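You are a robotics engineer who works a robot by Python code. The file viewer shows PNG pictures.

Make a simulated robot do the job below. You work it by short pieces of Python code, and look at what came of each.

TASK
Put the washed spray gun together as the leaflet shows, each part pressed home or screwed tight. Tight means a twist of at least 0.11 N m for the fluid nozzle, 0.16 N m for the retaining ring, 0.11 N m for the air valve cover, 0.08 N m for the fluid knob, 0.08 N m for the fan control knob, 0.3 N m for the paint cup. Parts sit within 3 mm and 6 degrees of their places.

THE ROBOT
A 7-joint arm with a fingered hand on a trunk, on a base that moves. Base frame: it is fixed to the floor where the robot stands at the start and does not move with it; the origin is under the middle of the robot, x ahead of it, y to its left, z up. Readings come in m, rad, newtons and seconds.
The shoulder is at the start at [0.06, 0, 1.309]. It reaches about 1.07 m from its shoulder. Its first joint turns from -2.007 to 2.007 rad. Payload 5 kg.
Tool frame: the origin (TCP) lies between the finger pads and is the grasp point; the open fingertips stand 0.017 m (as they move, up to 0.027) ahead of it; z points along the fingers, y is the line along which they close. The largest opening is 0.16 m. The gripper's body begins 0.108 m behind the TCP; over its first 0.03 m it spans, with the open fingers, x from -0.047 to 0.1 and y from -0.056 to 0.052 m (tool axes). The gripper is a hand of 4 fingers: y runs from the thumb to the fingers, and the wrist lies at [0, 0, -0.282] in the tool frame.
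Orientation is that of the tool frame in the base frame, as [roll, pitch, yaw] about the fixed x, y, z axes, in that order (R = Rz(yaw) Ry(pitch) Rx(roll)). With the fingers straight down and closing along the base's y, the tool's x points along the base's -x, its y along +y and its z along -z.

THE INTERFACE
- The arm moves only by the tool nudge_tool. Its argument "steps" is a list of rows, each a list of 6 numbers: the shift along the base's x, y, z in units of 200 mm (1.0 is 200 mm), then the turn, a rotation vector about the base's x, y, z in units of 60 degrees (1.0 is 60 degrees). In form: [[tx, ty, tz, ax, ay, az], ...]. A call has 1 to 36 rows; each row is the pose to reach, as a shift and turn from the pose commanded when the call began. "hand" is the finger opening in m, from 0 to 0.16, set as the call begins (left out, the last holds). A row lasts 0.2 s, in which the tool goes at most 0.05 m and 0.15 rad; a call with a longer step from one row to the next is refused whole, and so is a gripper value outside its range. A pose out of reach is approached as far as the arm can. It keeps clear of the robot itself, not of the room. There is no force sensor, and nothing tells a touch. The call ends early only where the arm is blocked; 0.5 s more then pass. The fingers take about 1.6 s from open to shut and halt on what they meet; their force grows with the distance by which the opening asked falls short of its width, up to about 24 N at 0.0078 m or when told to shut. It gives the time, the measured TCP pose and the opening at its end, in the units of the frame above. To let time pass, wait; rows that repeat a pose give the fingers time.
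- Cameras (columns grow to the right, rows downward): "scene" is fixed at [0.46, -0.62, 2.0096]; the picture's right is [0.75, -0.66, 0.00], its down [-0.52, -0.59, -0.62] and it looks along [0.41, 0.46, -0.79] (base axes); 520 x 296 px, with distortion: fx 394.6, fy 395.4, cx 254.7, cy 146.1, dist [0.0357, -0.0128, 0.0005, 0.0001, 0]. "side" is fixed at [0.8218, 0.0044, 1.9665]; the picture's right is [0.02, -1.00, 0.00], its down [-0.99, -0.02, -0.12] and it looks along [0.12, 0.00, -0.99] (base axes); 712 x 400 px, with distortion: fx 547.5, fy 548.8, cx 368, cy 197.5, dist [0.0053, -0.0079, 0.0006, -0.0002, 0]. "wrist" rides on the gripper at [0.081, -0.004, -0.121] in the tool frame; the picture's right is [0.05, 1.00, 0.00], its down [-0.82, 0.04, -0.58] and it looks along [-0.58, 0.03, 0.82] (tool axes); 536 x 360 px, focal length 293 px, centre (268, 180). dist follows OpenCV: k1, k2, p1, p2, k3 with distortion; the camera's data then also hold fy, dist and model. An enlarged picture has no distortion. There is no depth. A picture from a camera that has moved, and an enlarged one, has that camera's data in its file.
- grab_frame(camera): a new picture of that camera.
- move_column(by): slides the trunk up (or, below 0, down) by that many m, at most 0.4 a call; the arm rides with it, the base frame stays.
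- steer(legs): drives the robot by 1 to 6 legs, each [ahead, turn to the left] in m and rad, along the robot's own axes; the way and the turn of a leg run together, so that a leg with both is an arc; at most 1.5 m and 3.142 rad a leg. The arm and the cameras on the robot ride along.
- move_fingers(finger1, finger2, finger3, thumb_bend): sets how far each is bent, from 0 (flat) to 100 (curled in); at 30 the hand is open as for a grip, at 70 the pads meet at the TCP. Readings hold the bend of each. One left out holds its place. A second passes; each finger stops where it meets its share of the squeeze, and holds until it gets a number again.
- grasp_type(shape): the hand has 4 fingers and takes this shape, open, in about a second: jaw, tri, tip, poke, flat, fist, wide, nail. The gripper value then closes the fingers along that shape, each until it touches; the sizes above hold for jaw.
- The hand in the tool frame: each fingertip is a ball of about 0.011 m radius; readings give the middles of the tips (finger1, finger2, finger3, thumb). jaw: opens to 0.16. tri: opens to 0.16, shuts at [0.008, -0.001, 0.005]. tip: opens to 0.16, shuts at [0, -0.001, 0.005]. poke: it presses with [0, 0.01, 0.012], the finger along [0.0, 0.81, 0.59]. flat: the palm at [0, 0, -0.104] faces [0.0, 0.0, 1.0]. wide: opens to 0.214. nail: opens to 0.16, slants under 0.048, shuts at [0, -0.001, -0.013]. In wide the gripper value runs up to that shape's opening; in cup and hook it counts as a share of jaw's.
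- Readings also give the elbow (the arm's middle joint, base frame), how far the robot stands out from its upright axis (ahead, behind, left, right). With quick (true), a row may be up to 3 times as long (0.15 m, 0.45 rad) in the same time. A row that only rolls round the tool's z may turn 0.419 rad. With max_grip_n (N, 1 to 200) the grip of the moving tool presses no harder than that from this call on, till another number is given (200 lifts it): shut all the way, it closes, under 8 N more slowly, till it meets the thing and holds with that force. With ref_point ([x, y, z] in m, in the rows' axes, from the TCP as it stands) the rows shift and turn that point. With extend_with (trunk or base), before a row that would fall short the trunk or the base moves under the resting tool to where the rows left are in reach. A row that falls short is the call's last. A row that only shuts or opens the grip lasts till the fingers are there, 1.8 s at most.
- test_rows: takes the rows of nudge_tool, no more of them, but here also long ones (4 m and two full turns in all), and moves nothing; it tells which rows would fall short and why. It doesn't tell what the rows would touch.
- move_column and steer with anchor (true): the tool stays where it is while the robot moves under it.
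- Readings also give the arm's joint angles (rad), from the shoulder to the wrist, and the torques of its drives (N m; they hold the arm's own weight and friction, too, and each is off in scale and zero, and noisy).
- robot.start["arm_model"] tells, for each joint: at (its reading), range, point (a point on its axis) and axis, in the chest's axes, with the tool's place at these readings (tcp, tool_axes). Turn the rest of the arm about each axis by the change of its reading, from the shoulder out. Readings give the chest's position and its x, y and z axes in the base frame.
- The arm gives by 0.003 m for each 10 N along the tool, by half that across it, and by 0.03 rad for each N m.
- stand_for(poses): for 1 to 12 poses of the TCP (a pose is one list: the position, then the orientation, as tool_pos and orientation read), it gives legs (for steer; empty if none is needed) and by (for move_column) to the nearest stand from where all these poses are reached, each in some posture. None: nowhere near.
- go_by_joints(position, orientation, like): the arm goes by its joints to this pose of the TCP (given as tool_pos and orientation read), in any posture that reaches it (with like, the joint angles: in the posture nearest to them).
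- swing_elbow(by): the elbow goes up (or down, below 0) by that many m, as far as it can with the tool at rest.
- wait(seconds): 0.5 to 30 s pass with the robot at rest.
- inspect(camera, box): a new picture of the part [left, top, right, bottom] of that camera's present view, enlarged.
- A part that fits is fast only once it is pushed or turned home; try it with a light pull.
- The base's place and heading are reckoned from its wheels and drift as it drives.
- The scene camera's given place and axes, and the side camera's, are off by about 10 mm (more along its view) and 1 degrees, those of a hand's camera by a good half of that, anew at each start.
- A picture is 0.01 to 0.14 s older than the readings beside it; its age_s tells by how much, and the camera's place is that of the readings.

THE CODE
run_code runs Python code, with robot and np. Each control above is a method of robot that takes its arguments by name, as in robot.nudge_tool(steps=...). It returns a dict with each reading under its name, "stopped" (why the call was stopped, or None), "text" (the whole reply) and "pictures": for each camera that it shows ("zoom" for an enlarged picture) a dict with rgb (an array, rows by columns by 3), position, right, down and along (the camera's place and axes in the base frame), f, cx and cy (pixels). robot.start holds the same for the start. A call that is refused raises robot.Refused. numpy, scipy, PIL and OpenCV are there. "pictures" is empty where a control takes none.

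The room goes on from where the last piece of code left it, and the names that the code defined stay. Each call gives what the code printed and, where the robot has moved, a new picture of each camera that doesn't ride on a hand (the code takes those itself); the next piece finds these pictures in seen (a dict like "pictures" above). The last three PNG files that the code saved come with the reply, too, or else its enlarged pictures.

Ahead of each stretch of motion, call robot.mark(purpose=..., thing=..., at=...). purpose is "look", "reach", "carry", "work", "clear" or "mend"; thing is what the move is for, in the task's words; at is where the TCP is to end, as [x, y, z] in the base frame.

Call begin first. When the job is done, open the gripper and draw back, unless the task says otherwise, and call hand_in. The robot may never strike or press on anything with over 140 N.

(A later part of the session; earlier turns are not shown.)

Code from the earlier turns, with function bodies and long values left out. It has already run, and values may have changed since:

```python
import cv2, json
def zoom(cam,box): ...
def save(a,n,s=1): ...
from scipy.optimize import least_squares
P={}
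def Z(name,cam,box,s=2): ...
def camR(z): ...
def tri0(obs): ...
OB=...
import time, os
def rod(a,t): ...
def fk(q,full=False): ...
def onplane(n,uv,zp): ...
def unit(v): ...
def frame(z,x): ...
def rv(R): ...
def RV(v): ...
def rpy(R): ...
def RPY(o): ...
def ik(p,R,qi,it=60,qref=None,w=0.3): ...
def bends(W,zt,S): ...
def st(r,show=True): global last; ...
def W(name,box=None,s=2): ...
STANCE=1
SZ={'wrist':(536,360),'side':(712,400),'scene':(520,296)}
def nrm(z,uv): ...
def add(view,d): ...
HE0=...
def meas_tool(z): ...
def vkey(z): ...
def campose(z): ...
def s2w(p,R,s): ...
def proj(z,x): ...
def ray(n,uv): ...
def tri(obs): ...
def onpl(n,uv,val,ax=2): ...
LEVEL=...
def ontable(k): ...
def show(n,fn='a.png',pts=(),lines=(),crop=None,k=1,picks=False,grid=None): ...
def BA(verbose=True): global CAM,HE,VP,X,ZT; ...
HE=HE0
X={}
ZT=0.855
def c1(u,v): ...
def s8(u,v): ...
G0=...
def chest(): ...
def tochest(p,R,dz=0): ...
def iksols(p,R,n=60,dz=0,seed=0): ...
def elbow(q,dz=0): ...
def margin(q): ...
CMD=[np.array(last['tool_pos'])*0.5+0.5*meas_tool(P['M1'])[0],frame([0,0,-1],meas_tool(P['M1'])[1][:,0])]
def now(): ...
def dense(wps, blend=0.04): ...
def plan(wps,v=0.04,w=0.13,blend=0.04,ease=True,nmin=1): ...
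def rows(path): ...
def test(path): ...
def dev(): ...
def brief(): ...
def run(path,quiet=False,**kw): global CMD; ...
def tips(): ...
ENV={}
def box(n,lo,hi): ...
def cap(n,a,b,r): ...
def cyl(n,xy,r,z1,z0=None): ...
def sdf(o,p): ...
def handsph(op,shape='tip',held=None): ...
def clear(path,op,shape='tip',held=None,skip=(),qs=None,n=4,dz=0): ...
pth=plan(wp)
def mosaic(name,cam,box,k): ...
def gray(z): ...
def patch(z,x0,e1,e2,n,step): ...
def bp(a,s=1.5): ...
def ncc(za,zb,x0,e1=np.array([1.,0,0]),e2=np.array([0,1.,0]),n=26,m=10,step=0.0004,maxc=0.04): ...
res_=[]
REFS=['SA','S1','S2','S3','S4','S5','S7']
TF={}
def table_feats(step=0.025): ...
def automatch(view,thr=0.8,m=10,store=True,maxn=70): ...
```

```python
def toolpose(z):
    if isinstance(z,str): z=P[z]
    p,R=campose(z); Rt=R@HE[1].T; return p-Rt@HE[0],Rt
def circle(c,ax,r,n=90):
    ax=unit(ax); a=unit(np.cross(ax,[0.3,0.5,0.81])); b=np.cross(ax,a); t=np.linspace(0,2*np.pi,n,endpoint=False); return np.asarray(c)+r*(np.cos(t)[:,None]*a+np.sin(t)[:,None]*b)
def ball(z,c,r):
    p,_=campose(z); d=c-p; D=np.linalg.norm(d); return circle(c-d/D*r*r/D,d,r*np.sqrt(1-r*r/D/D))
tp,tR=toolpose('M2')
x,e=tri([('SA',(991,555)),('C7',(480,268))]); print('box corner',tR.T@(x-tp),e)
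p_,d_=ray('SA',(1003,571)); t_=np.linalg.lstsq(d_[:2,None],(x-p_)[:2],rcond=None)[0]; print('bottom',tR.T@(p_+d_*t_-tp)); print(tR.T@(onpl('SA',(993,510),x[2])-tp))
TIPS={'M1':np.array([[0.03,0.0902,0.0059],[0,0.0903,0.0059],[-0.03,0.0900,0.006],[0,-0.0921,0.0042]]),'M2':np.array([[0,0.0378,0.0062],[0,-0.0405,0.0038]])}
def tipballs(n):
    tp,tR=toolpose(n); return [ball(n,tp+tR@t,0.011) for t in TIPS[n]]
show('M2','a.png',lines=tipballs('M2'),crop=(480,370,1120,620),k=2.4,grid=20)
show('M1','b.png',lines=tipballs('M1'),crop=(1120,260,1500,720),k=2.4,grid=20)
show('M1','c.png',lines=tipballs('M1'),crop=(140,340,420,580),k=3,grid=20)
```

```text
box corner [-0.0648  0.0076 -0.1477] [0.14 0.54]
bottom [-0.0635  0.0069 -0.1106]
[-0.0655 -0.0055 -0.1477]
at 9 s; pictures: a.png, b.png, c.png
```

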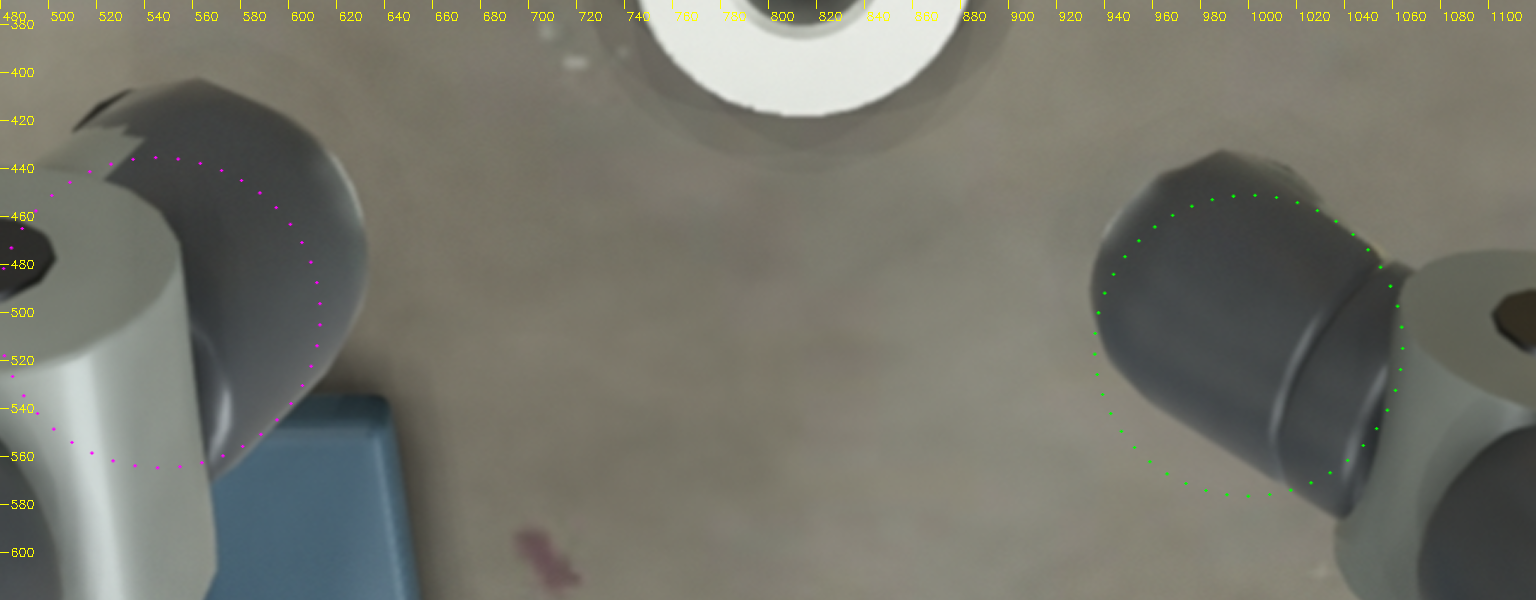

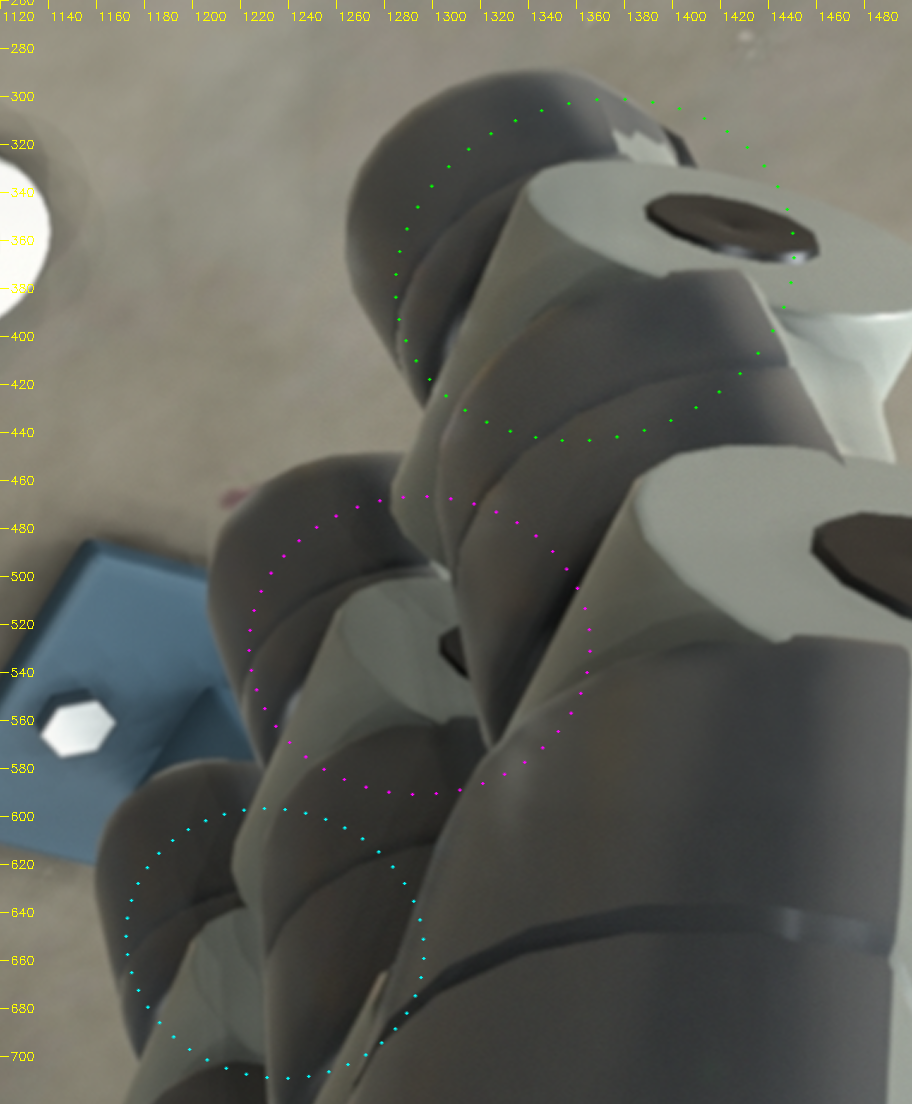

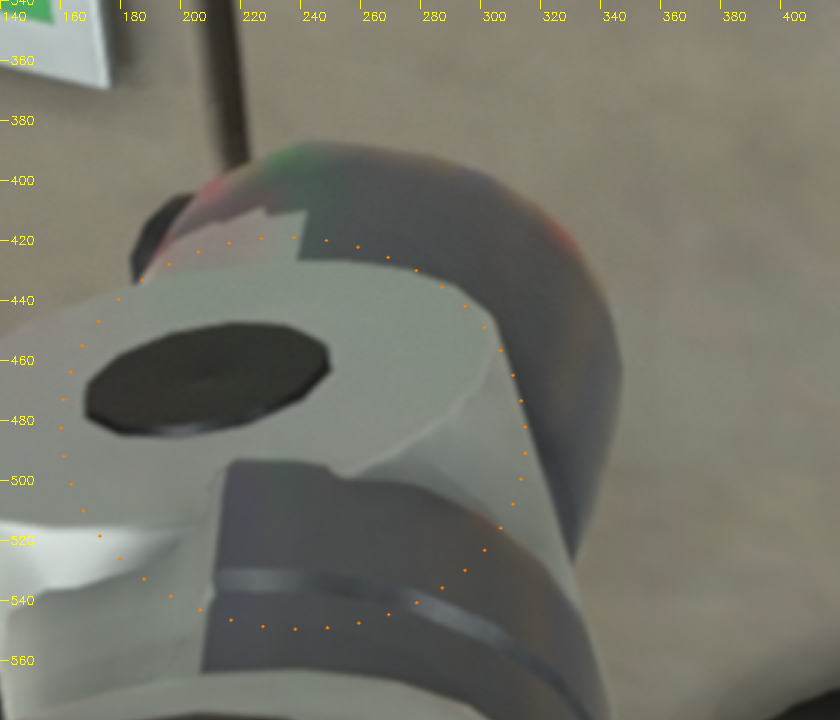

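```python
SIL=[('M2',[0,0.0378,0.0062],'f',[(934,492),(938,470),(950,455),(965,442),(940,515)]),('M2',[0,-0.0405,0.0038],'t',[(633,474),(628,452),(613,431),(590,415),(630,495)]),
('M1',[0.03,0.0902,0.006],'f',[(1264,355),(1270,332),(1290,308),(1320,293)]),('M1',[0,0.0902,0.006],'f',[(1206,505),(1212,480),(1230,462),(1260,451)]),('M1',[-0.03,0.0902,0.006],'f',[(1160,625),(1166,600),(1185,582),(1210,576)]),('M1',[0,-0.0924,0.0042],'t',[(347,465),(340,437),(325,415),(300,398),(270,390)])]
def silres(H,rf,rt):
    o=[]
    for n,c,k,uvs in SIL:
        for uv in uvs:
            d=unit(H[1]@nrm(P[n],uv)); v=np.array(c)-H[0]; o.append(np.linalg.norm(v-d*(v@d))-(rf if k=='f' else rt))
    return np.array(o)*1000
s=least_squares(lambda v:silres((HE0[0]+v[:3]/1000,HE[1]),v[3]/1000,v[4]/1000),[0,0,0,11,12]); print(s.x,s.fun.round(2))
s=least_squares(lambda v:silres((np.r_[HE[0][:2],HE0[0][2]+v[0]/1000],HE[1]),v[1]/1000,v[2]/1000),[0,11,12]); print(s.x,s.fun.round(2))
s=least_squares(lambda v:np.r_[silres((HE0[0]+v[:3]/1000,RV([0,0,v[5]/1000])@HE[1]),v[3]/1000,v[4]/1000),v[5]/30],[0,0,0,11,12,0]); print(s.x,s.fun.round(2))
```

```text
[  5.0916   2.5765 -11.153   10.1866  12.4854] [-0.09 -0.07 -0.44 -0.18 -0.12  0.25  0.22 -0.06 -0.2   0.1  -0.15  0.06  0.19  0.26  0.08  0.21 -0.01 -0.14  0.13  0.18  0.14 -0.05 -0.2  -0.29 -0.08  0.07
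  0.18]
[-9.3882 10.6579 12.8655] [-0.22 -0.25 -0.72 -0.6  -0.28  0.24  0.16 -0.24 -0.57  0.1   0.37  0.37  0.1  -0.33  0.52  0.54  0.05 -0.56  0.48  0.54  0.28 -0.28  0.38  0.17  0.15 -0.06
 -0.34]
[  5.0844   2.4982 -11.1522  10.2228  12.4454  -0.4164] [-0.09 -0.06 -0.44 -0.19 -0.12  0.25  0.22 -0.06 -0.19  0.1  -0.14  0.08  0.2   0.26  0.08  0.21 -0.01 -0.15  0.11  0.17  0.14 -0.06 -0.19 -0.29 -0.08  0.06
  0.18 -0.01]
at 9 s; pictures: none, as the robot has not moved
```

```python
HE0_=HE0; HEPRI=(np.array([0.0045,0.0026,-0.010]),np.array([0.002,0.002,0.0012]))
import inspect as _i
def patchBA():
    pass
# put the prior from the fingertip outlines into the nominal mount used by the fit
HEG=HE0
def meas_tool(z):
    Rc=camR(z)@HEG[1].T; pc=z['position']-Rc@HEG[0]
    R=RV(0.5*rv(Rc@z['tR'].T))@z['tR']; return 0.5*(pc+z['tp']),R
HE0=(HEG[0]+HEPRI[0],HEG[1])
BA()
z=mosaic('C8','scene',[195,135,282,184],6); tp,tR=toolpose('M2')
show('C8','a.png',k=2.6,lines=[ball('C8',tp+tR@np.array(t),0.0105) for t in last['fingertips']],grid=20)
```

```text
n 401 rms 0.7 med 0.25 ZT 0.8 +- 0.0041 
HE [-0.0004  0.0003 -0.0004 -0.0006 -0.0086 -0.0045] +- [0.0009 0.0007 0.0038 0.0011 0.001  0.0065] ST {1: array([0., 0., 0.])}
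worst [(('plate_b', 'M1'), 4.6), (('filter', 'M1'), 4.4), (('plate_c', 'M1'), 4.1), (('rack2D', 'M1'), 3.5), (('fan', 'M1'), 3.3), (('plate_c', 'C1'), 3.3)]
view res (mm, mrad)
[[ 0.01  0.01  0.02 -0.25  0.15  0.88]
 [ 0.   -0.01 -0.01  0.35  0.19 -0.81]]
side [-0.0085 -0.0034  0.001 ] [-0.0181 -0.2611 -0.5116]
scene [-0.0074 -0.0002 -0.0067] [-0.8911  0.5218 -0.7637]
at 9 s; pictures: a.png
```

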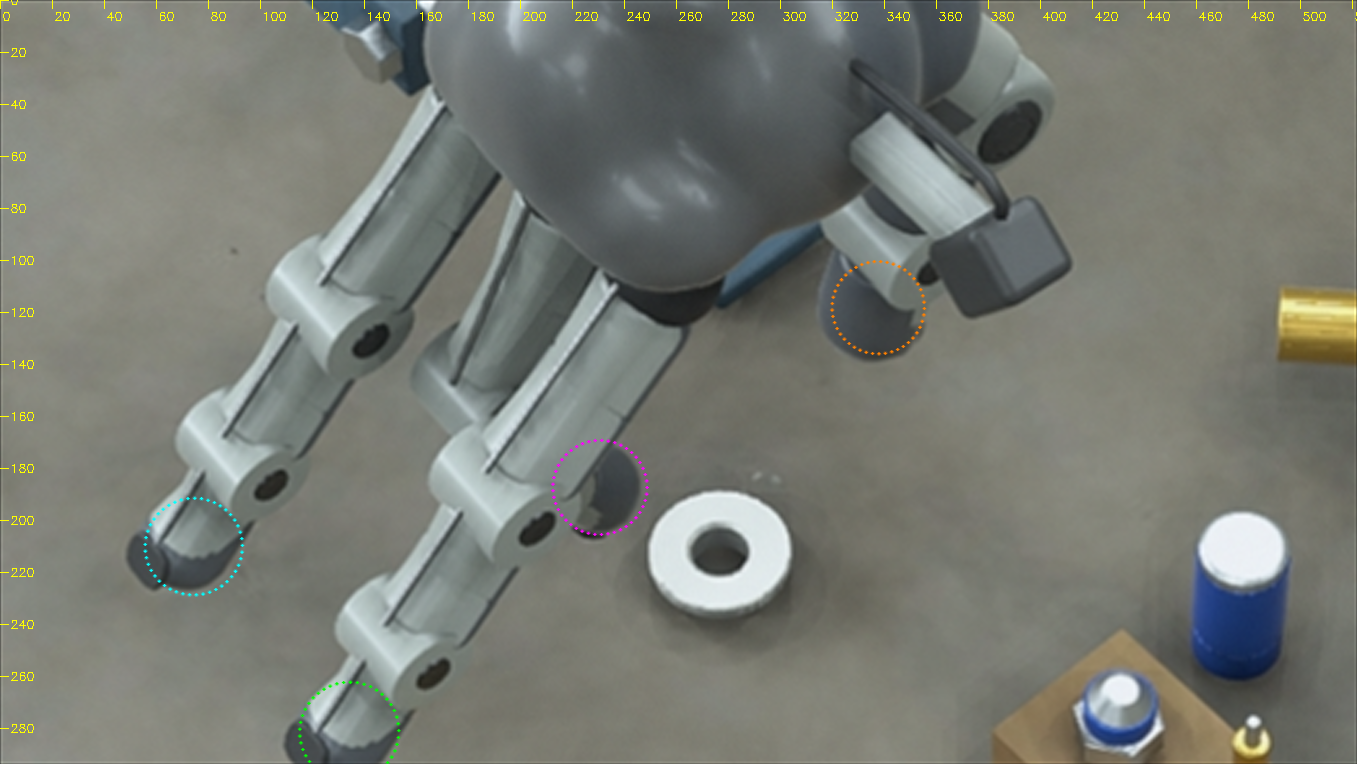

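```python
def arc(z,c,ax,r,side='all',n=72):
    # side: 'near' = half of the rim that faces the camera, 'far' = the other half
    p,_=campose(z); ax=unit(ax); c=np.asarray(c,float); a=unit((p-c)-ax*((p-c)@ax)); b=np.cross(ax,a)
    lo,hi={'all':(-180,180),'near':(-80,80),'far':(100,260)}.get(side) if isinstance(side,str) else side
    t=np.radians(np.linspace(lo,hi,max(14,int(n*(hi-lo)/360)))); return c+r*(np.cos(t)[:,None]*a+np.sin(t)[:,None]*b)
def sil(z,c0,c1,r,n=16):
    p,_=campose(z); c0=np.asarray(c0,float);c1=np.asarray(c1,float); ax=unit(c1-c0); v=(p-c0)-ax*((p-c0)@ax); D=np.linalg.norm(v); a=v/D; b=np.cross(ax,a); t=np.linspace(0,1,n)[:,None]
    return [c0+(c1-c0)*t+r*(a*r/D+s*b*np.sqrt(1-r*r/D/D)) for s in(1,-1)]
def smooth(z):
    if 'sm' not in z: z['sm']=cv2.GaussianBlur(z['rgb'].astype(np.float32),(0,0),0.8)
    return z['sm']
def edgefit(model,v0,views,sig=None,search=(8,5,3,2),gmin=2.5,verbose=True):
    v=np.array(v0,float); v0=v.copy(); sig=np.full(len(v),10.) if sig is None else np.array(sig,float)
    def pr(v): return [[proj(n,c)/P[n]['s'] for c in model(v,n)] for n in views]
    for S in search:
        tg=[];nr=[];ww=[]
        for n,cs in zip(views,pr(v)):
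            im=smooth(P[n]); H,Wd=im.shape[:2]
            for c in cs:
                T=np.gradient(c,axis=0); T/=np.linalg.norm(T,axis=1)[:,None]+1e-12; N=np.c_[-T[:,1],T[:,0]]; a=np.arange(-S-1,S+1.01,0.25)
                G=(c[:,None]+a[None,:,None]*N[:,None]-0.5).astype(np.float32); pf=cv2.remap(im,G[...,0],G[...,1],cv2.INTER_CUBIC)
                g=np.sqrt(((pf[:,4:]-pf[:,:-4])**2).mean(2)); aa=a[2:-2]; j=(g*np.exp(-0.5*(aa/(1.3*S))**2)).argmax(1); gm=g[np.arange(len(c)),j]
                ok=(gm>gmin)&(j>0)&(j<len(aa)-1)&(c[:,0]>S+2)&(c[:,1]>S+2)&(c[:,0]<Wd-S-2)&(c[:,1]<H-S-2)
                tg.append(c+aa[j][:,None]*N);nr.append(N);ww.append(ok*np.minimum(1,gm/10)**0.5)
        tg=np.vstack(tg);nr=np.vstack(nr);ww=np.concatenate(ww)
        f=lambda v:np.r_[((np.vstack([c for cs in pr(v) for c in cs])-tg)*nr).sum(1)*ww,(v-v0)/sig]
        s=least_squares(f,v,loss='soft_l1',f_scale=0.4); v=s.x
    e=s.fun[:len(ww)][ww>0]/ww[ww>0]
    if verbose: print('fit',v.round(2),'inl',(np.abs(e)<0.8).sum(),'/',len(ww),'med',np.median(np.abs(e)).round(2),'sd',(0.6*np.sqrt(np.diag(np.linalg.pinv(s.jac.T@s.jac)))).round(2))
    return v
def showfit(model,v,n,fn='a.png',pad=40,size=900,**kw):
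    L=model(v,n); uv=np.vstack([proj(n,c) for c in L]); lo=uv.min(0)-pad;hi=uv.max(0)+pad
    return show(n,fn,lines=L,crop=(int(lo[0]),int(lo[1]),int(hi[0]),int(hi[1])),k=min(6,size/max(hi-lo)),**kw)
UP=np.array([0,0,1.])
def mb(v,n): return [arc(n,v[:3]/1000,UP,v[3]/1000,'far'),arc(n,v[:3]/1000-[0,0,v[4]/1000],UP,v[3]/1000,(-60,60))]
vb=edgefit(lambda v,n:[arc(n,v[:3]/1000,UP,v[3]/1000)],np.r_[X['baffle']*1000,16.4],['M1','M2','C8'],search=(4,3,2))
showfit(lambda v,n:[arc(n,v[:3]/1000,UP,v[3]/1000)],vb,'M2')
GP={k:tri(o)[0] for k,o in G0.items()}
for k in GP: print(k,GP[k])
def shiftenv(d):
    for k,o in list(ENV.items()):
        if o[0]=='b': ENV[k]=('b',o[1]+d,o[2]+d)
        elif o[0]=='c': ENV[k]=('c',o[1]+d,o[2]+d,o[3])
        elif o[0]=='o': ENV[k]=('o',o[1]+d,o[2],o[3])
        elif o[0]=='v': ENV[k]=('v',o[1]+d[:2],o[2],o[3]+d[2],o[4]+d[2])
        elif o[0]=='y': ENV[k]=('y',o[1]+d[[0,2]],o[2],o[3]+d[1],o[4]+d[1])
shiftenv(np.array([-0.0055,-0.001,0.013])); box('table',[0.772,-2,0.76],[1.45,2,0.80])
for n,r_ in dict(nozzle=0.011,valve=0.0045,needle=0.005,fan=0.0095,filter=0.008,pin=0.006,spr1=0.005,spr2=0.005,vent=0.009,fluid=0.0105,cover=0.0105,baffle=0.017).items(): cyl(n,X[n],r_,X[n][2]); print(n,X[n])
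print(X['aircap'],X['lid'],X['reg'],X['rackA'],X['rack2A'])
_hs=handsph
def handsph(op,shape='tip',held=None):
    S,N=_hs(op,shape,held); return np.vstack([S,[[-0.056,0,z,0.011] for z in(-0.118,-0.13,-0.142)]]),N+['backbox']*3
Rg=RV([np.radians(6),0,0])@frame([0,0,-1],[-0.08,-1,0]); print(Rg[:,2])
bc=np.r_[vb[:2]/1000,0.8115]; pg=bc-Rg@np.array([0,-0.001,0.0055])
pth=plan([(pg+[0,0,0.014],Rg)],v=0.02); print(test(pth),clear(pth+[(pg,Rg)],0.05,n=6))
```

```text
fit [949.79  -5.48 808.39  16.54] inl 214 / 216 med 0.22 sd [0.03 0.07 0.14 0.02]
cupport [0.9412 0.1765 1.1038]
fanport [0.9408 0.1131 1.0902]
midport [0.9397 0.1069 1.0632]
lowport [0.9411 0.0936 1.0318]
clampN [0.9213 0.0591 0.9675]
clampF [0.9622 0.0595 0.9687]
clampNL [0.9211 0.129  0.9665]
pinhole [0.9295 0.1605 1.0814]
hooktip [0.9409 0.0995 1.1131]
nozzle [ 0.9729 -0.1153  0.8511]
valve [ 0.9724 -0.155   0.8869]
needle [ 0.9697 -0.1942  0.9422]
fan [ 0.9727 -0.2351  0.8599]
filter [ 0.9728 -0.275   0.85  ]
pin [ 0.9726 -0.3147  0.8418]
spr1 [ 0.8975 -0.2097  0.8264]
spr2 [ 0.8975 -0.2548  0.8352]
vent [ 0.8982 -0.2995  0.8251]
fluid [ 1.0247 -0.1007  0.8392]
cover [ 1.0719 -0.1766  0.8295]
baffle [ 0.9496 -0.0054  0.807 ]
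[ 0.8575 -0.0698  0.8225] [ 1.183  -0.244   0.8233] [ 1.0974 -0.0838  0.8762] [ 0.9924 -0.0952  0.8334] [ 0.9174 -0.1853  0.8127]
[ 0.      0.1045 -0.9945]
every row is in reach [('table', 'thumb', 4, 0), ('clamp', 'backbox', 0, 5), ('baffle', 'thumb', 4, 9), ('aircap', 'f1', 4, 13), ('clampbolt', 'f3', 0, 19), ('handle', 'backbox', 0, 22)]
at 9 s; pictures: scene, side, a.png
```

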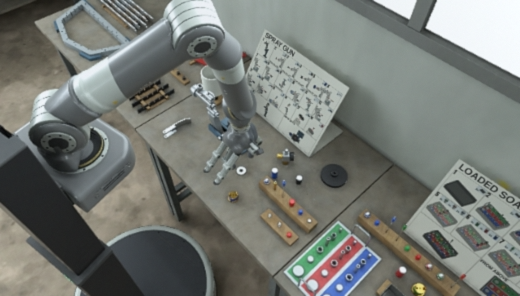

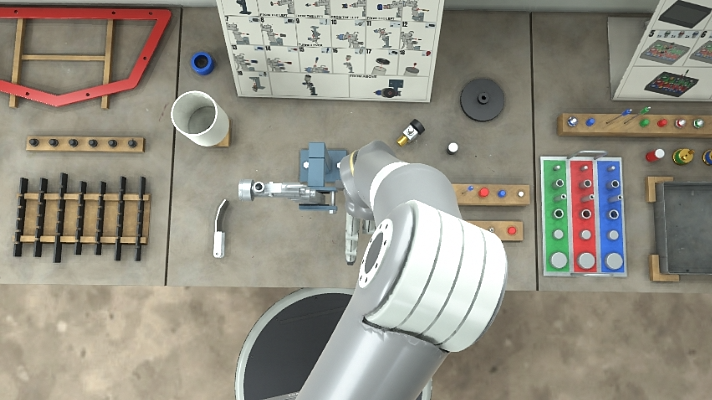

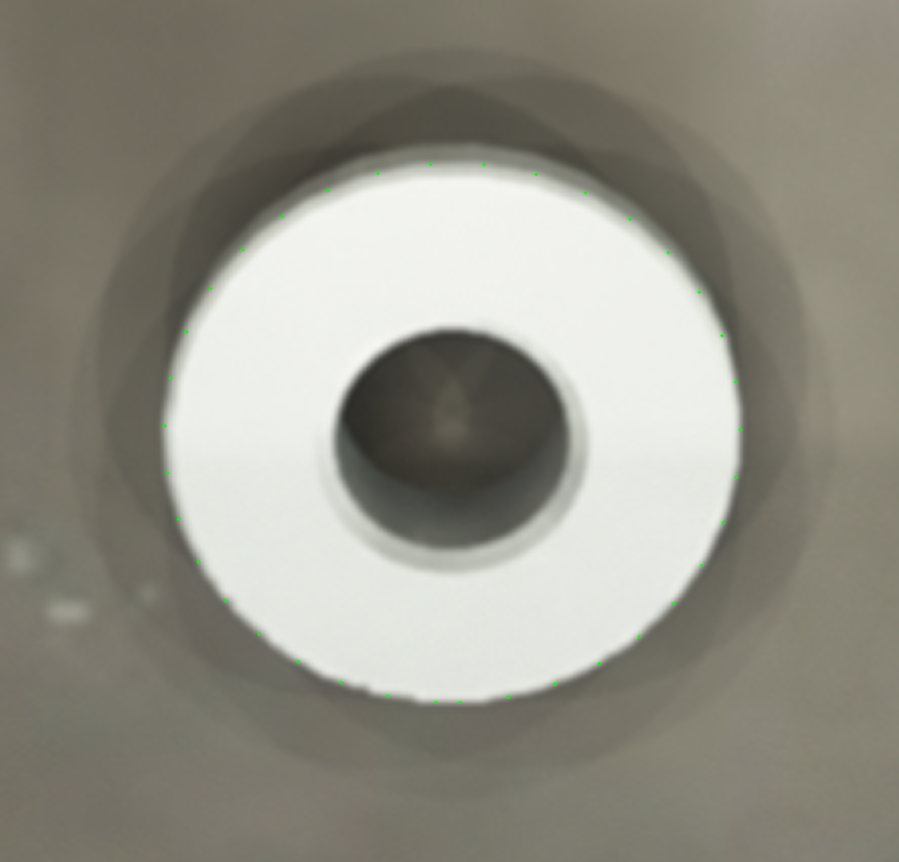

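```python
def locate(n,maxn=60,m=12,verbose=False):
    o=automatch(n,m=m,maxn=maxn)
    if len(o)>=6:
        BA(False); o=automatch(n,m=6,maxn=maxn); BA(verbose)
    tp,tR=toolpose(n); mp,mR=s2w(*meas_tool(P[n]),P[n]['stance'])
    print(n,'matches',len(o),'vis-meas',((tp-mp)*1000).round(2),(rv(tR@mR.T)*1000).round(1),'vis-cmd',((tp-CMD[0])*1000).round(2),(rv(tR@CMD[1].T)*1000).round(1))
    return tp,tR
print(((toolpose('M2')[0]-CMD[0])*1000).round(2))
off=toolpose('M2')[0]-CMD[0]
Rg=RV([np.radians(7),0,0])@frame([0,0,-1],[-0.08,-1,0]); pg=bc-Rg@np.array([0,-0.001,0.0055])
run(plan([(CMD[0]+[-0.002,-0.002,-0.012],RV([np.radians(4),0,0])@CMD[1]),(pg+[0,0,0.014]-off,Rg)],v=0.02),hand=0.046); tips()
mosaic('M3','wrist',[0,0,536,360],3); tp,tR=locate('M3',verbose=True)
print('pinch centre',tp+tR@[0,-0.001,0.0055],'want',bc)
show('M3','a.png',lines=[ball('M3',tp+tR@np.array(t),r_) for t,r_ in zip(last['fingertips'],[.0105,.0105,.0105,.0125])][1::2])
```

```text
[ 1.35 -0.41 -1.27]
t 10.1 stop None pos [0.9481, -0.0047, 0.8322] dev mm [ 0.7  1.  -0. ] mrad [-2.6  2.   2.4] open 0.044 q [0.96, 1.051, 0.426, 1.99, -1.019, 0.382, -2.752] cz 1.3093
tips [[0.0299, 0.125, -0.0152], [0.0, 0.0328, 0.0066], [-0.0298, 0.1245, -0.015], [0.0, -0.0365, 0.0041]] bend [1.0, 59.0, 1.0, 59.0] open 0.044
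n 440 rms 0.67 med 0.24 ZT 0.802 +- 0.003 
HE [-0.0003  0.0005 -0.0013 -0.0002 -0.0085 -0.0057] +- [0.0008 0.0006 0.003  0.0009 0.0008 0.0059] ST {1: array([0., 0., 0.])}
worst [(('plate_b', 'M1'), 4.6), (('filter', 'M1'), 4.4), (('plate_c', 'M1'), 4.1), (('rack2D', 'M1'), 3.6), (('fan', 'M1'), 3.3), (('plate_c', 'C1'), 3.3)]
view res (mm, mrad)
[[ 0.03 -0.01 -0.04 -0.16  0.19  1.03]
 [-0.38  0.05  0.36  0.49  0.54 -0.51]
 [ 0.36 -0.04 -0.31 -0.14 -0.4  -0.48]]
side [-0.0086 -0.0036 -0.0009] [-0.0354 -0.2573 -0.4342]
scene [-0.0056  0.0011 -0.0086] [-0.8999  0.5214 -0.6878]
M3 matches 37 vis-meas [ 0.36 -0.04 -0.31] [-0.1 -0.4 -0.5] vis-cmd [ 0.89  0.38 -0.08] [-2.9  2.9  1.3]
pinch centre [ 0.9493 -0.0047  0.8267] want [ 0.9498 -0.0055  0.8115]
at 10 s; pictures: scene, side, a.png
```

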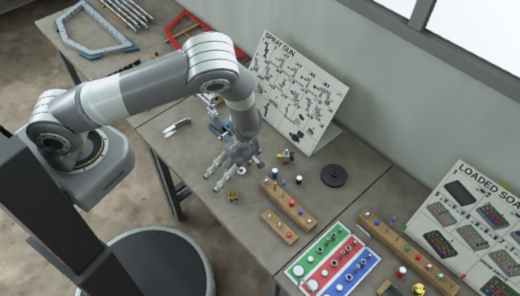

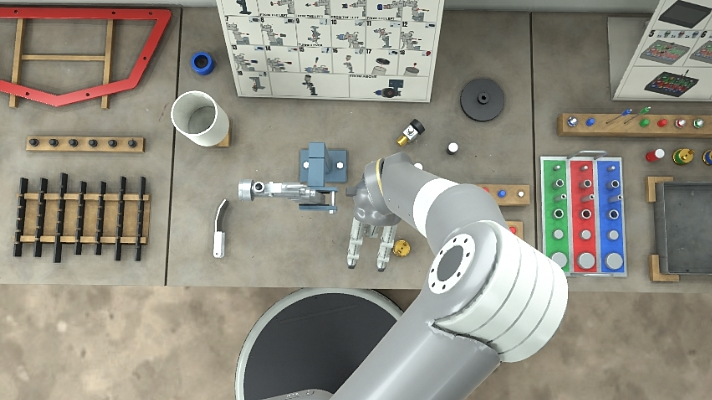

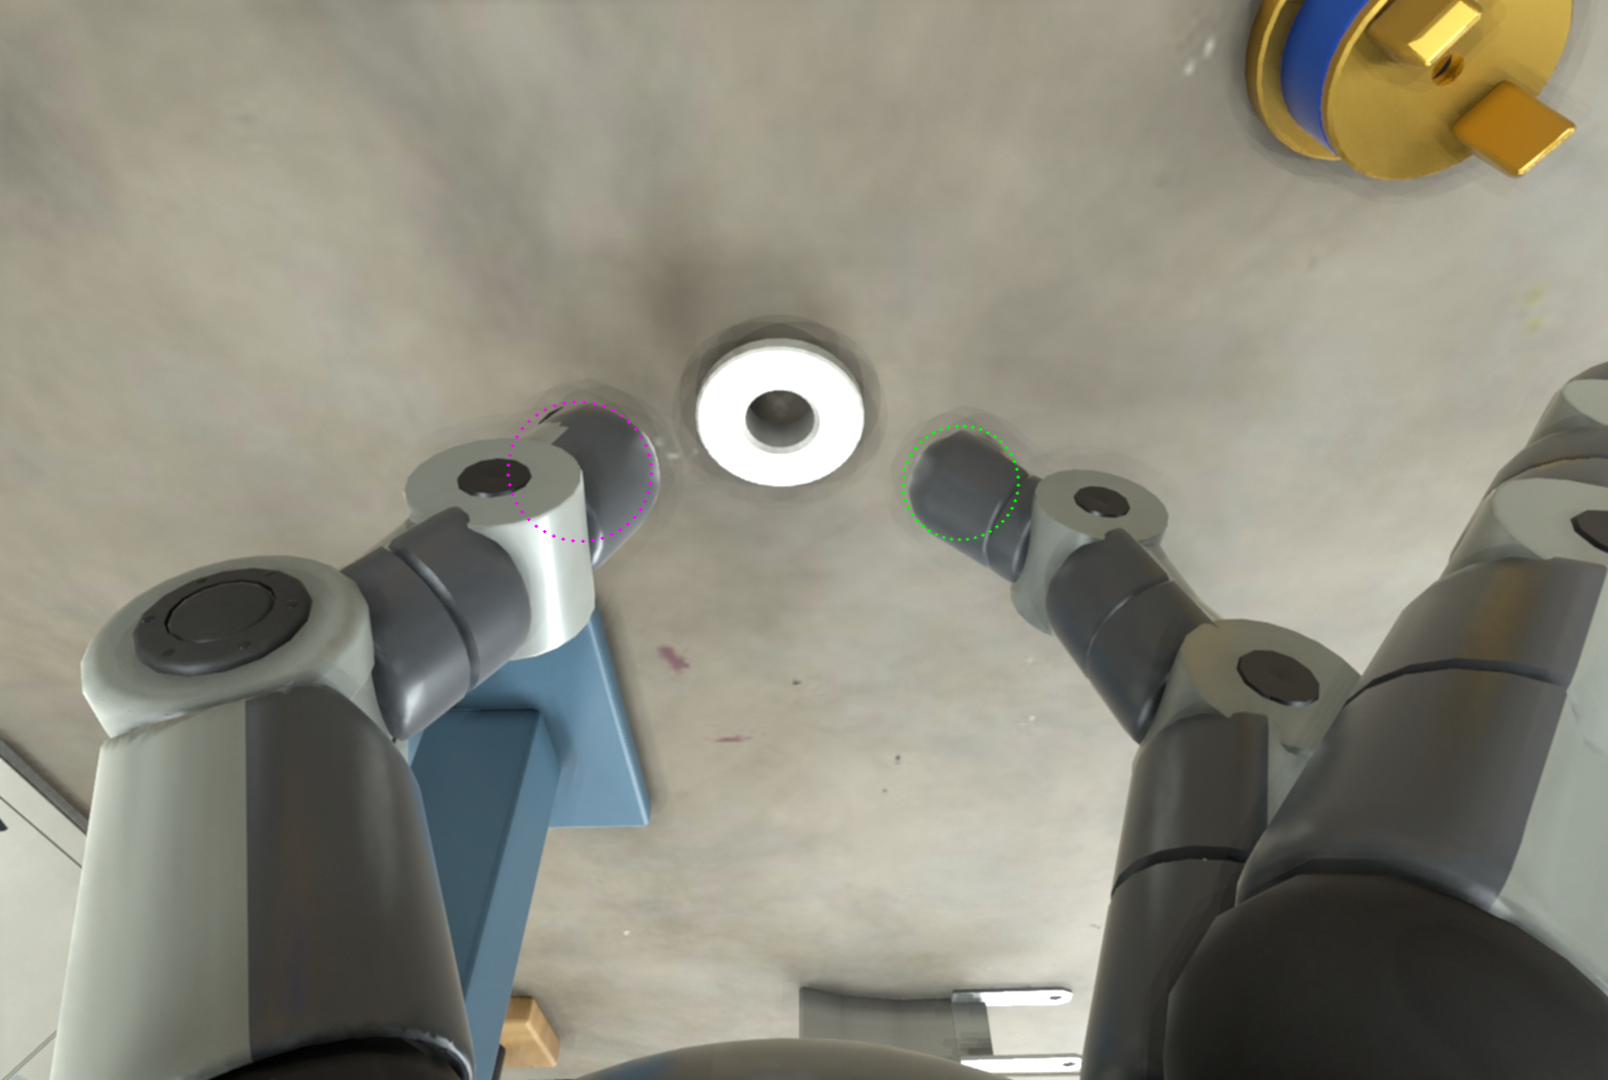

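```python
def hold(n=1,**kw): return run([(CMD[0].copy(),CMD[1].copy())]*n,**kw)
def shift(d,v=0.01,**kw): return run(plan([(CMD[0]+np.array(d),CMD[1])],v=v),**kw)
vb=edgefit(lambda v,n:[arc(n,v[:3]/1000,UP,v[3]/1000)],np.r_[X['baffle']*1000,16.4],['M1','M2','M3','C8'],search=(4,3,2))
pc=tp+tR@[0,-0.0015,0.0055]; d=np.r_[vb[:2]/1000-pc[:2],-0.013]; print(d)
shift(d,v=0.006); tips(); print(last['joint torques'])
mosaic('M4','wrist',[130,60,400,260],4); tp,tR=locate('M4')
for t in last['fingertips'][1::2]: print(tp+tR@np.array(t)-[0,0,ZT])
show('M4','a.png')
```

```text
fit [949.11  -5.78 810.32  16.48] inl 285 / 288 med 0.24 sd [0.02 0.06 0.1  0.01]
[-0.0007 -0.001  -0.013 ]
t 11.1 stop None pos [0.9472, -0.0061, 0.8195] dev mm [0.5 0.6 0.3] mrad [-2.9 -1.   2.1] open 0.0443 q [0.946, 1.077, 0.405, 1.976, -1.03, 0.36, -2.737] cz 1.3094
tips [[0.0299, 0.125, -0.0152], [0.0, 0.0328, 0.0066], [-0.0298, 0.1245, -0.015], [-0.0004, -0.036, 0.0038]] bend [1.0, 59.0, 1.0, 59.0] open 0.0443
[0.39, -24.82, 1.83, -1.55, -0.09, 0.1, -0.06]
M4 matches 3 vis-meas [0. 0. 0.] [0. 0. 0.] vis-cmd [1.5  0.89 0.58] [-3.5 -0.7  2.2]
[ 0.9155 -0.0025  0.0116]
[ 0.9842 -0.0077  0.0138]
at 11 s; pictures: scene, side, a.png
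```

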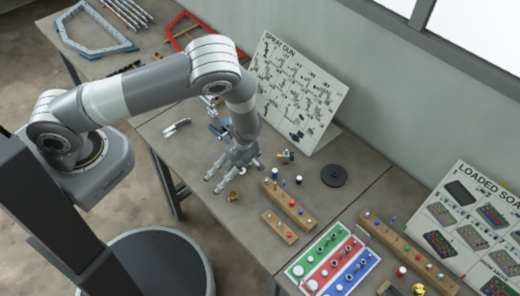

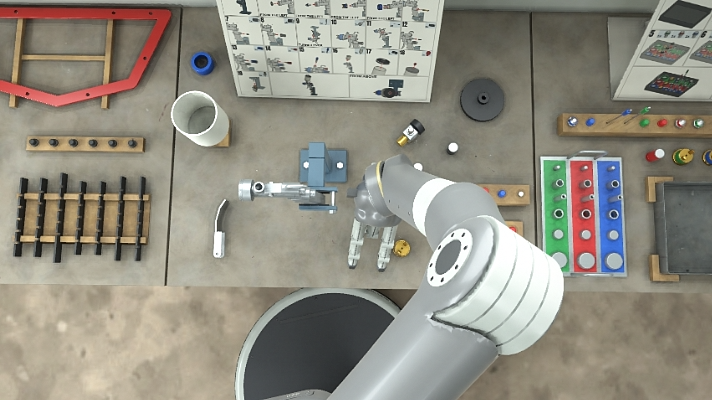

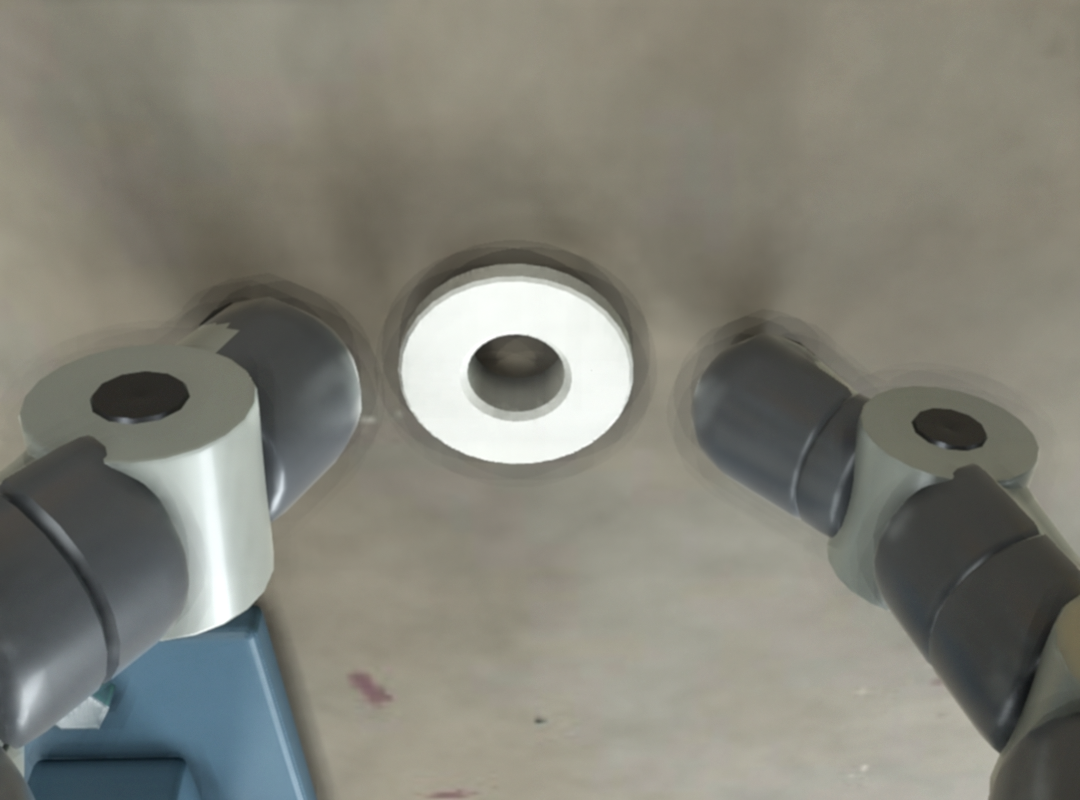

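```python
def fast(n,k=3): return mosaic(n,'wrist',[0,0,536,360],k)
shift([0,0,-0.002]); tips(); print(last['joint torques'])
fast('M5'); tp,tR=locate('M5')
for t in last['fingertips'][1::2]: print(tp+tR@np.array(t)-[0,0,ZT],ZT)
show('M5','a.png',crop=(450,280,1150,620),k=2)
```

```text
t 11.5 stop None pos [0.9474, -0.0062, 0.8191] dev mm [0.7 0.5 1.9] mrad [-4.3 -5.8  3.5] open 0.0446 q [0.944, 1.075, 0.401, 1.977, -1.031, 0.349, -2.731] cz 1.3094
tips [[0.0299, 0.125, -0.0152], [0.0, 0.0328, 0.0066], [-0.0298, 0.1245, -0.015], [-0.0004, -0.036, 0.0038]] bend [1.0, 59.0, 1.0, 59.0] open 0.0446
[0.63, -23.01, 0.07, -1.6, -0.16, 0.24, -0.01]
M5 matches 34 vis-meas [0.28 0.02 0.33] [ 0.4  0.  -0.6] vis-cmd [1.41 0.15 2.6 ] [-3.5 -5.4  3.5]
[ 0.9155 -0.0033  0.0116] 0.801772250883256
[ 0.9841 -0.0084  0.0142] 0.801772250883256
at 12 s; pictures: scene, side, a.png
```

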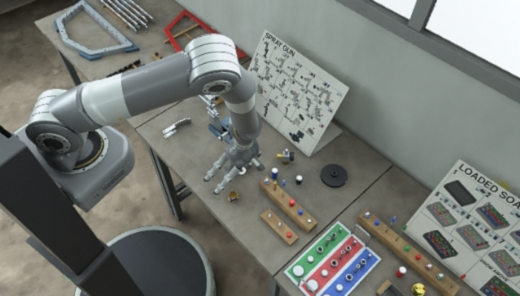

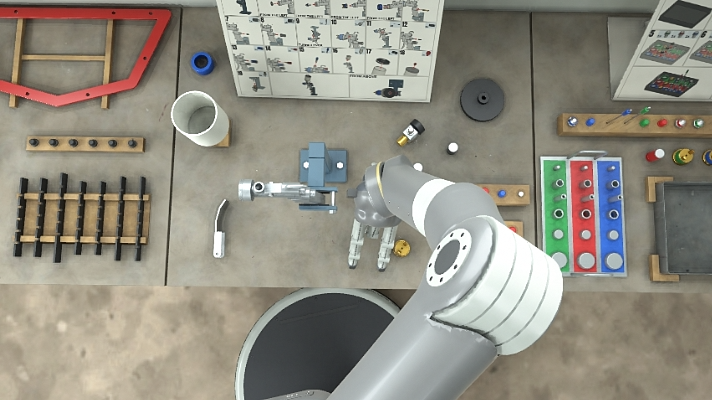

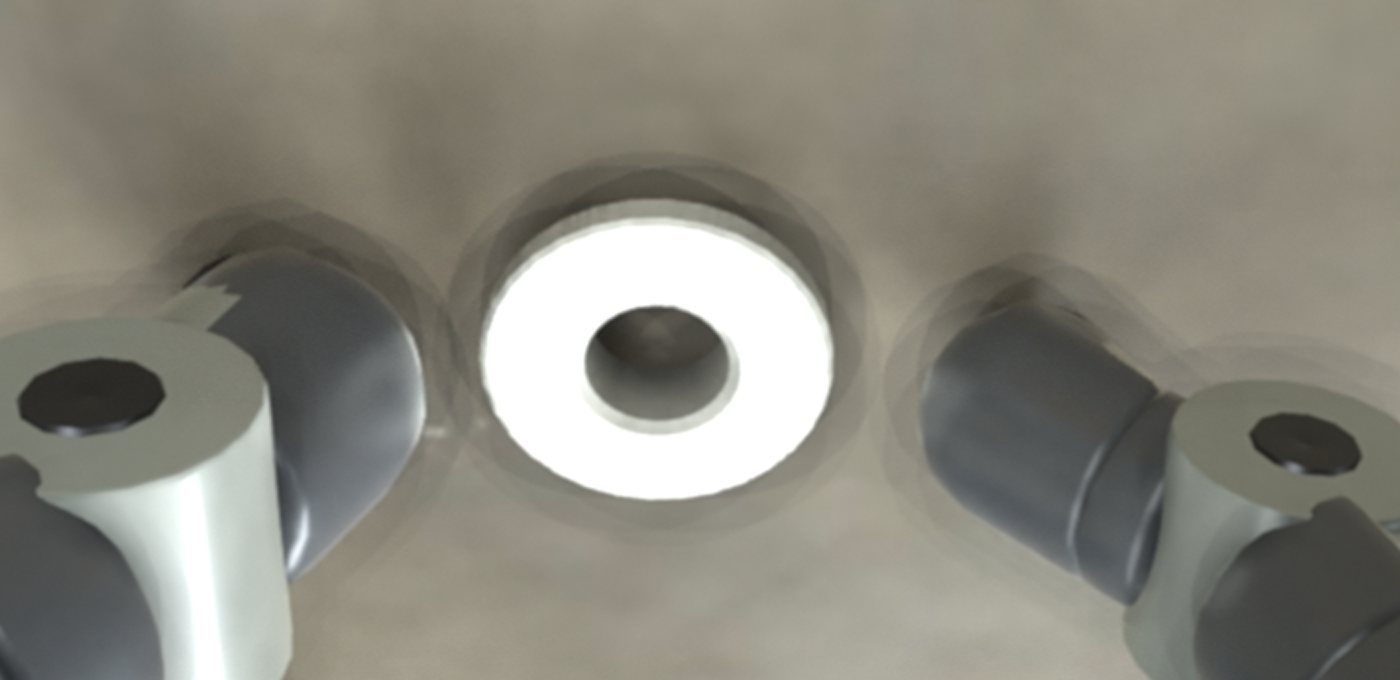

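```python
run([(CMD[0]+[0,0,0.0018],CMD[1])],hand=0.0,max_grip_n=10); tips()
if last['opening']>0.036: hold(1); tips()
fast('M6'); show('M6','a.png',crop=(450,280,1150,620),k=2)
```

```text
t 12.2 stop None pos [0.947, -0.0066, 0.8192] dev mm [0.3 0.1 0.2] mrad [-4.2 -4.8  1.6] open 0.0354 q [0.944, 1.073, 0.4, 1.979, -1.031, 0.351, -2.73] cz 1.3093
tips [[0.0299, 0.125, -0.0152], [0.0006, 0.0267, 0.0065], [-0.0298, 0.1245, -0.015], [0.0006, -0.0315, 0.0041]] bend [1.0, 62.0, 1.0, 60.0] open 0.0354
at 12 s; pictures: scene, side, a.png
```

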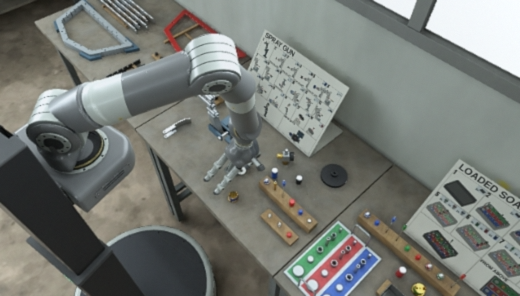

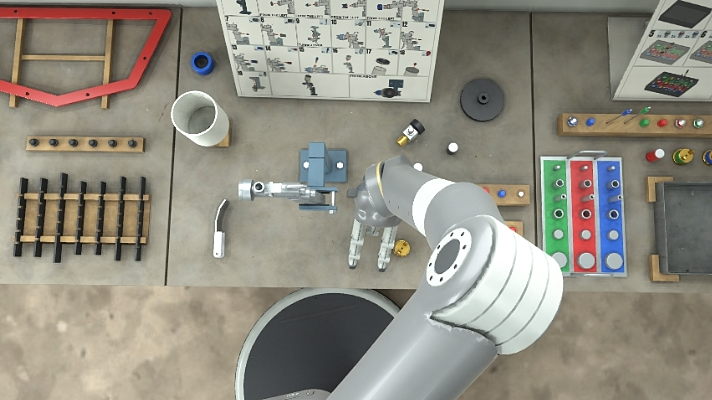

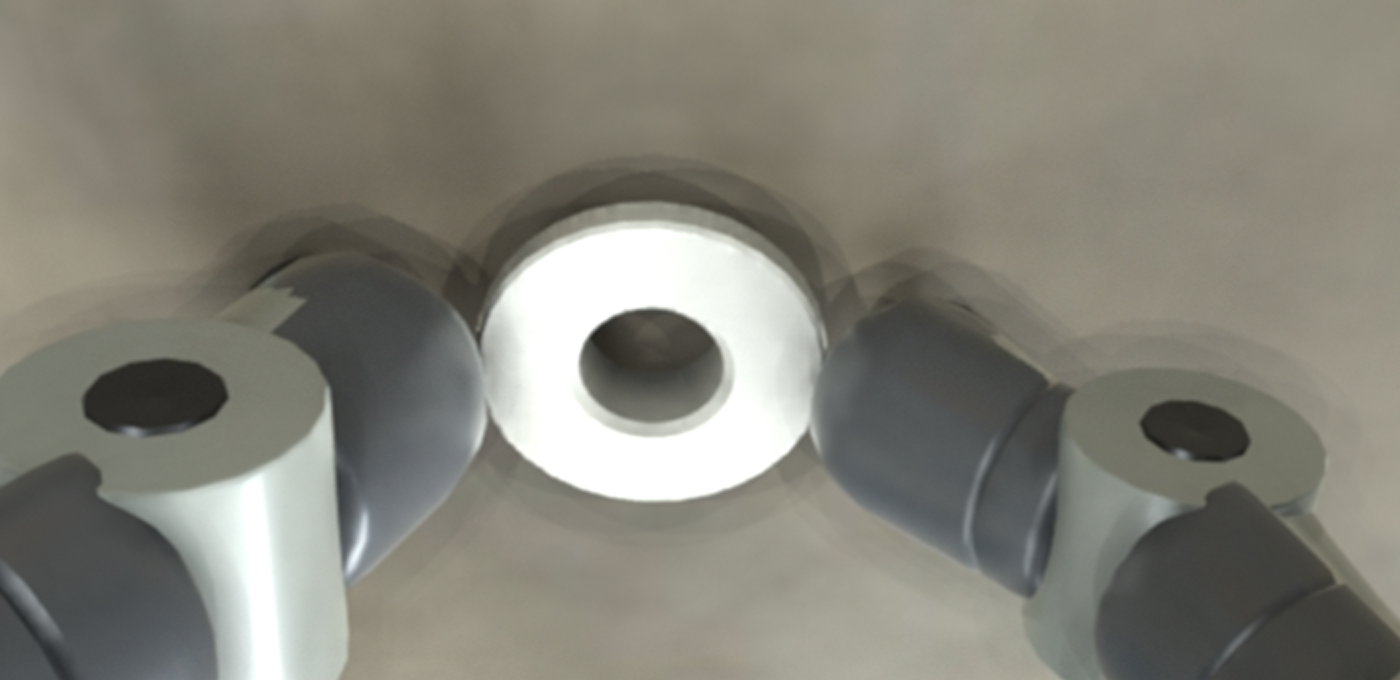

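```python
robot.mark(purpose='carry',thing='baffle',at=[0.941,0.226,1.063])
run([(CMD[0]+[0,0,h*1e-3]+np.array([0,-0.15e-3*h,0]),CMD[1]) for h in(0,3,9,18,30,40)]); tips()
fast('M7'); tp,tR=locate('M7'); show('M7','a.png',crop=(450,280,1150,620),k=2)
```

```text
t 14.2 stop None pos [0.9472, -0.0124, 0.8592] dev mm [0.5 0.3 0.2] mrad [-2.6  2.   2.4] open 0.0018 q [1.014, 0.997, 0.473, 2.021, -1.004, 0.433, -2.806] cz 1.3091
tips [[0.0299, 0.125, -0.0152], [0.0006, 0.0084, 0.0062], [-0.0298, 0.1245, -0.015], [0.0004, -0.0162, 0.0047]] bend [1.0, 71.0, 1.0, 68.0] open 0.0018
M7 matches 49 vis-meas [-0.39 -0.3  -0.26] [-0.2  0.2 -0.6] vis-cmd [ 0.25  0.13 -0.45] [-3.3  1.9  2.4]
at 14 s; pictures: scene, side, a.png
```

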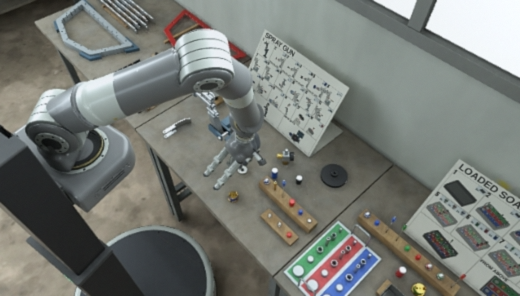

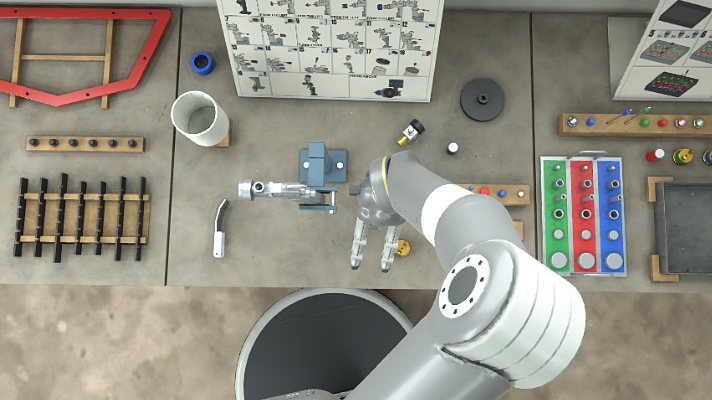

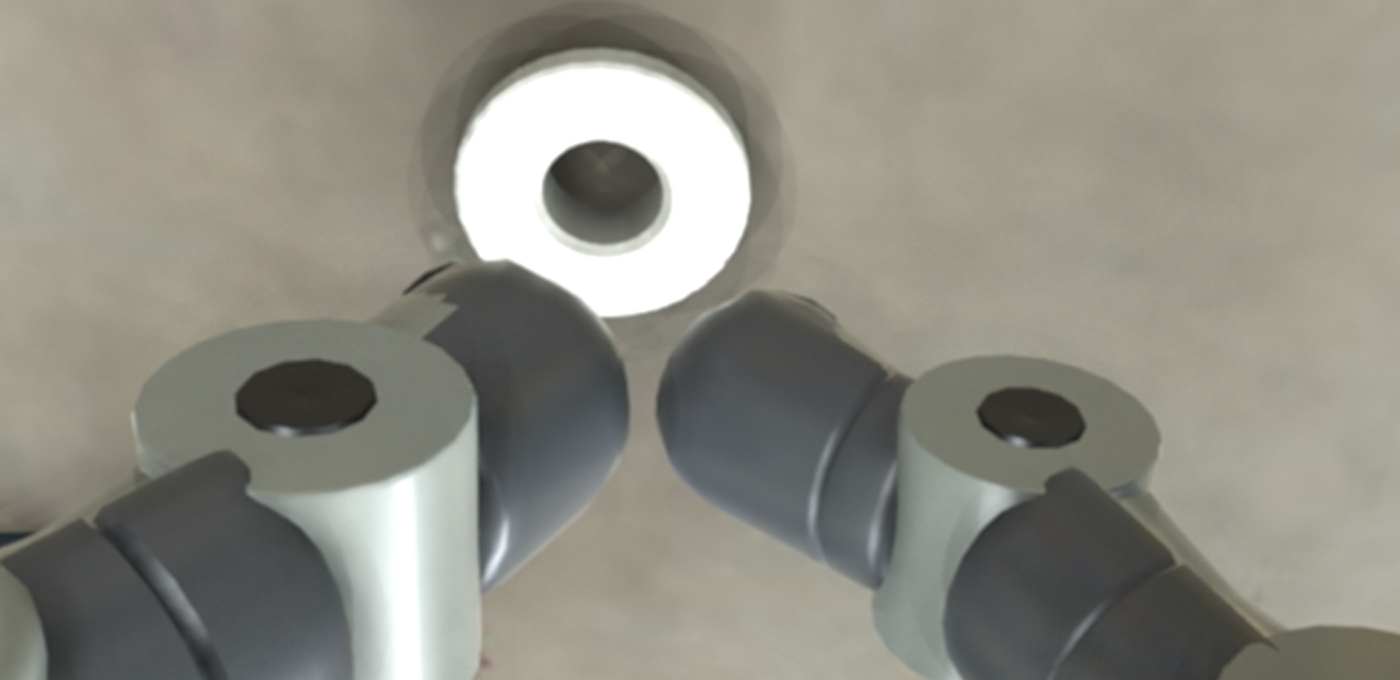

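```python
robot.mark(purpose='mend',thing='baffle',at=[0.948,-0.006,0.81])
st(robot.grasp_type(shape='nail'),False); tips()
run(plan([(CMD[0]+[0,0.003,-0.02],CMD[1])],v=0.005),hand=0.043); tips()
fast('M8'); tp,tR=locate('M8')
show('M8','a.png',crop=(350,200,1250,750),k=1.7,lines=[ball('M8',tp+tR@np.array(t),r_) for t,r_ in zip(last['fingertips'],[.011,.011,.011,.013])][1::2])
```

```text
tips [[0.0299, 0.125, -0.0152], [0.0, 0.084, 0.008], [-0.0298, 0.1245, -0.015], [0.0005, -0.0851, 0.0068]] bend [1.0, 33.0, 1.0, 32.0] open 0.1584
t 16.8 stop None pos [0.9471, -0.0102, 0.8386] dev mm [ 0.4 -0.5 -0.4] mrad [-2.6  2.   2.4] open 0.0703 q [0.983, 1.037, 0.44, 1.998, -1.018, 0.4, -2.775] cz 1.3091
tips [[0.0299, 0.125, -0.0152], [0.0003, 0.0349, -0.0085], [-0.0298, 0.1245, -0.015], [0.0, -0.0559, 0.0055]] bend [1.0, 61.0, 1.0, 47.0] open 0.0703
M8 matches 51 vis-meas [0.38 0.1  0.1 ] [ 0.5 -0.2 -0.6] vis-cmd [ 0.53 -0.63  0.24] [-2.7  2.6  2.1]
at 17 s; pictures: scene, side, a.png
```

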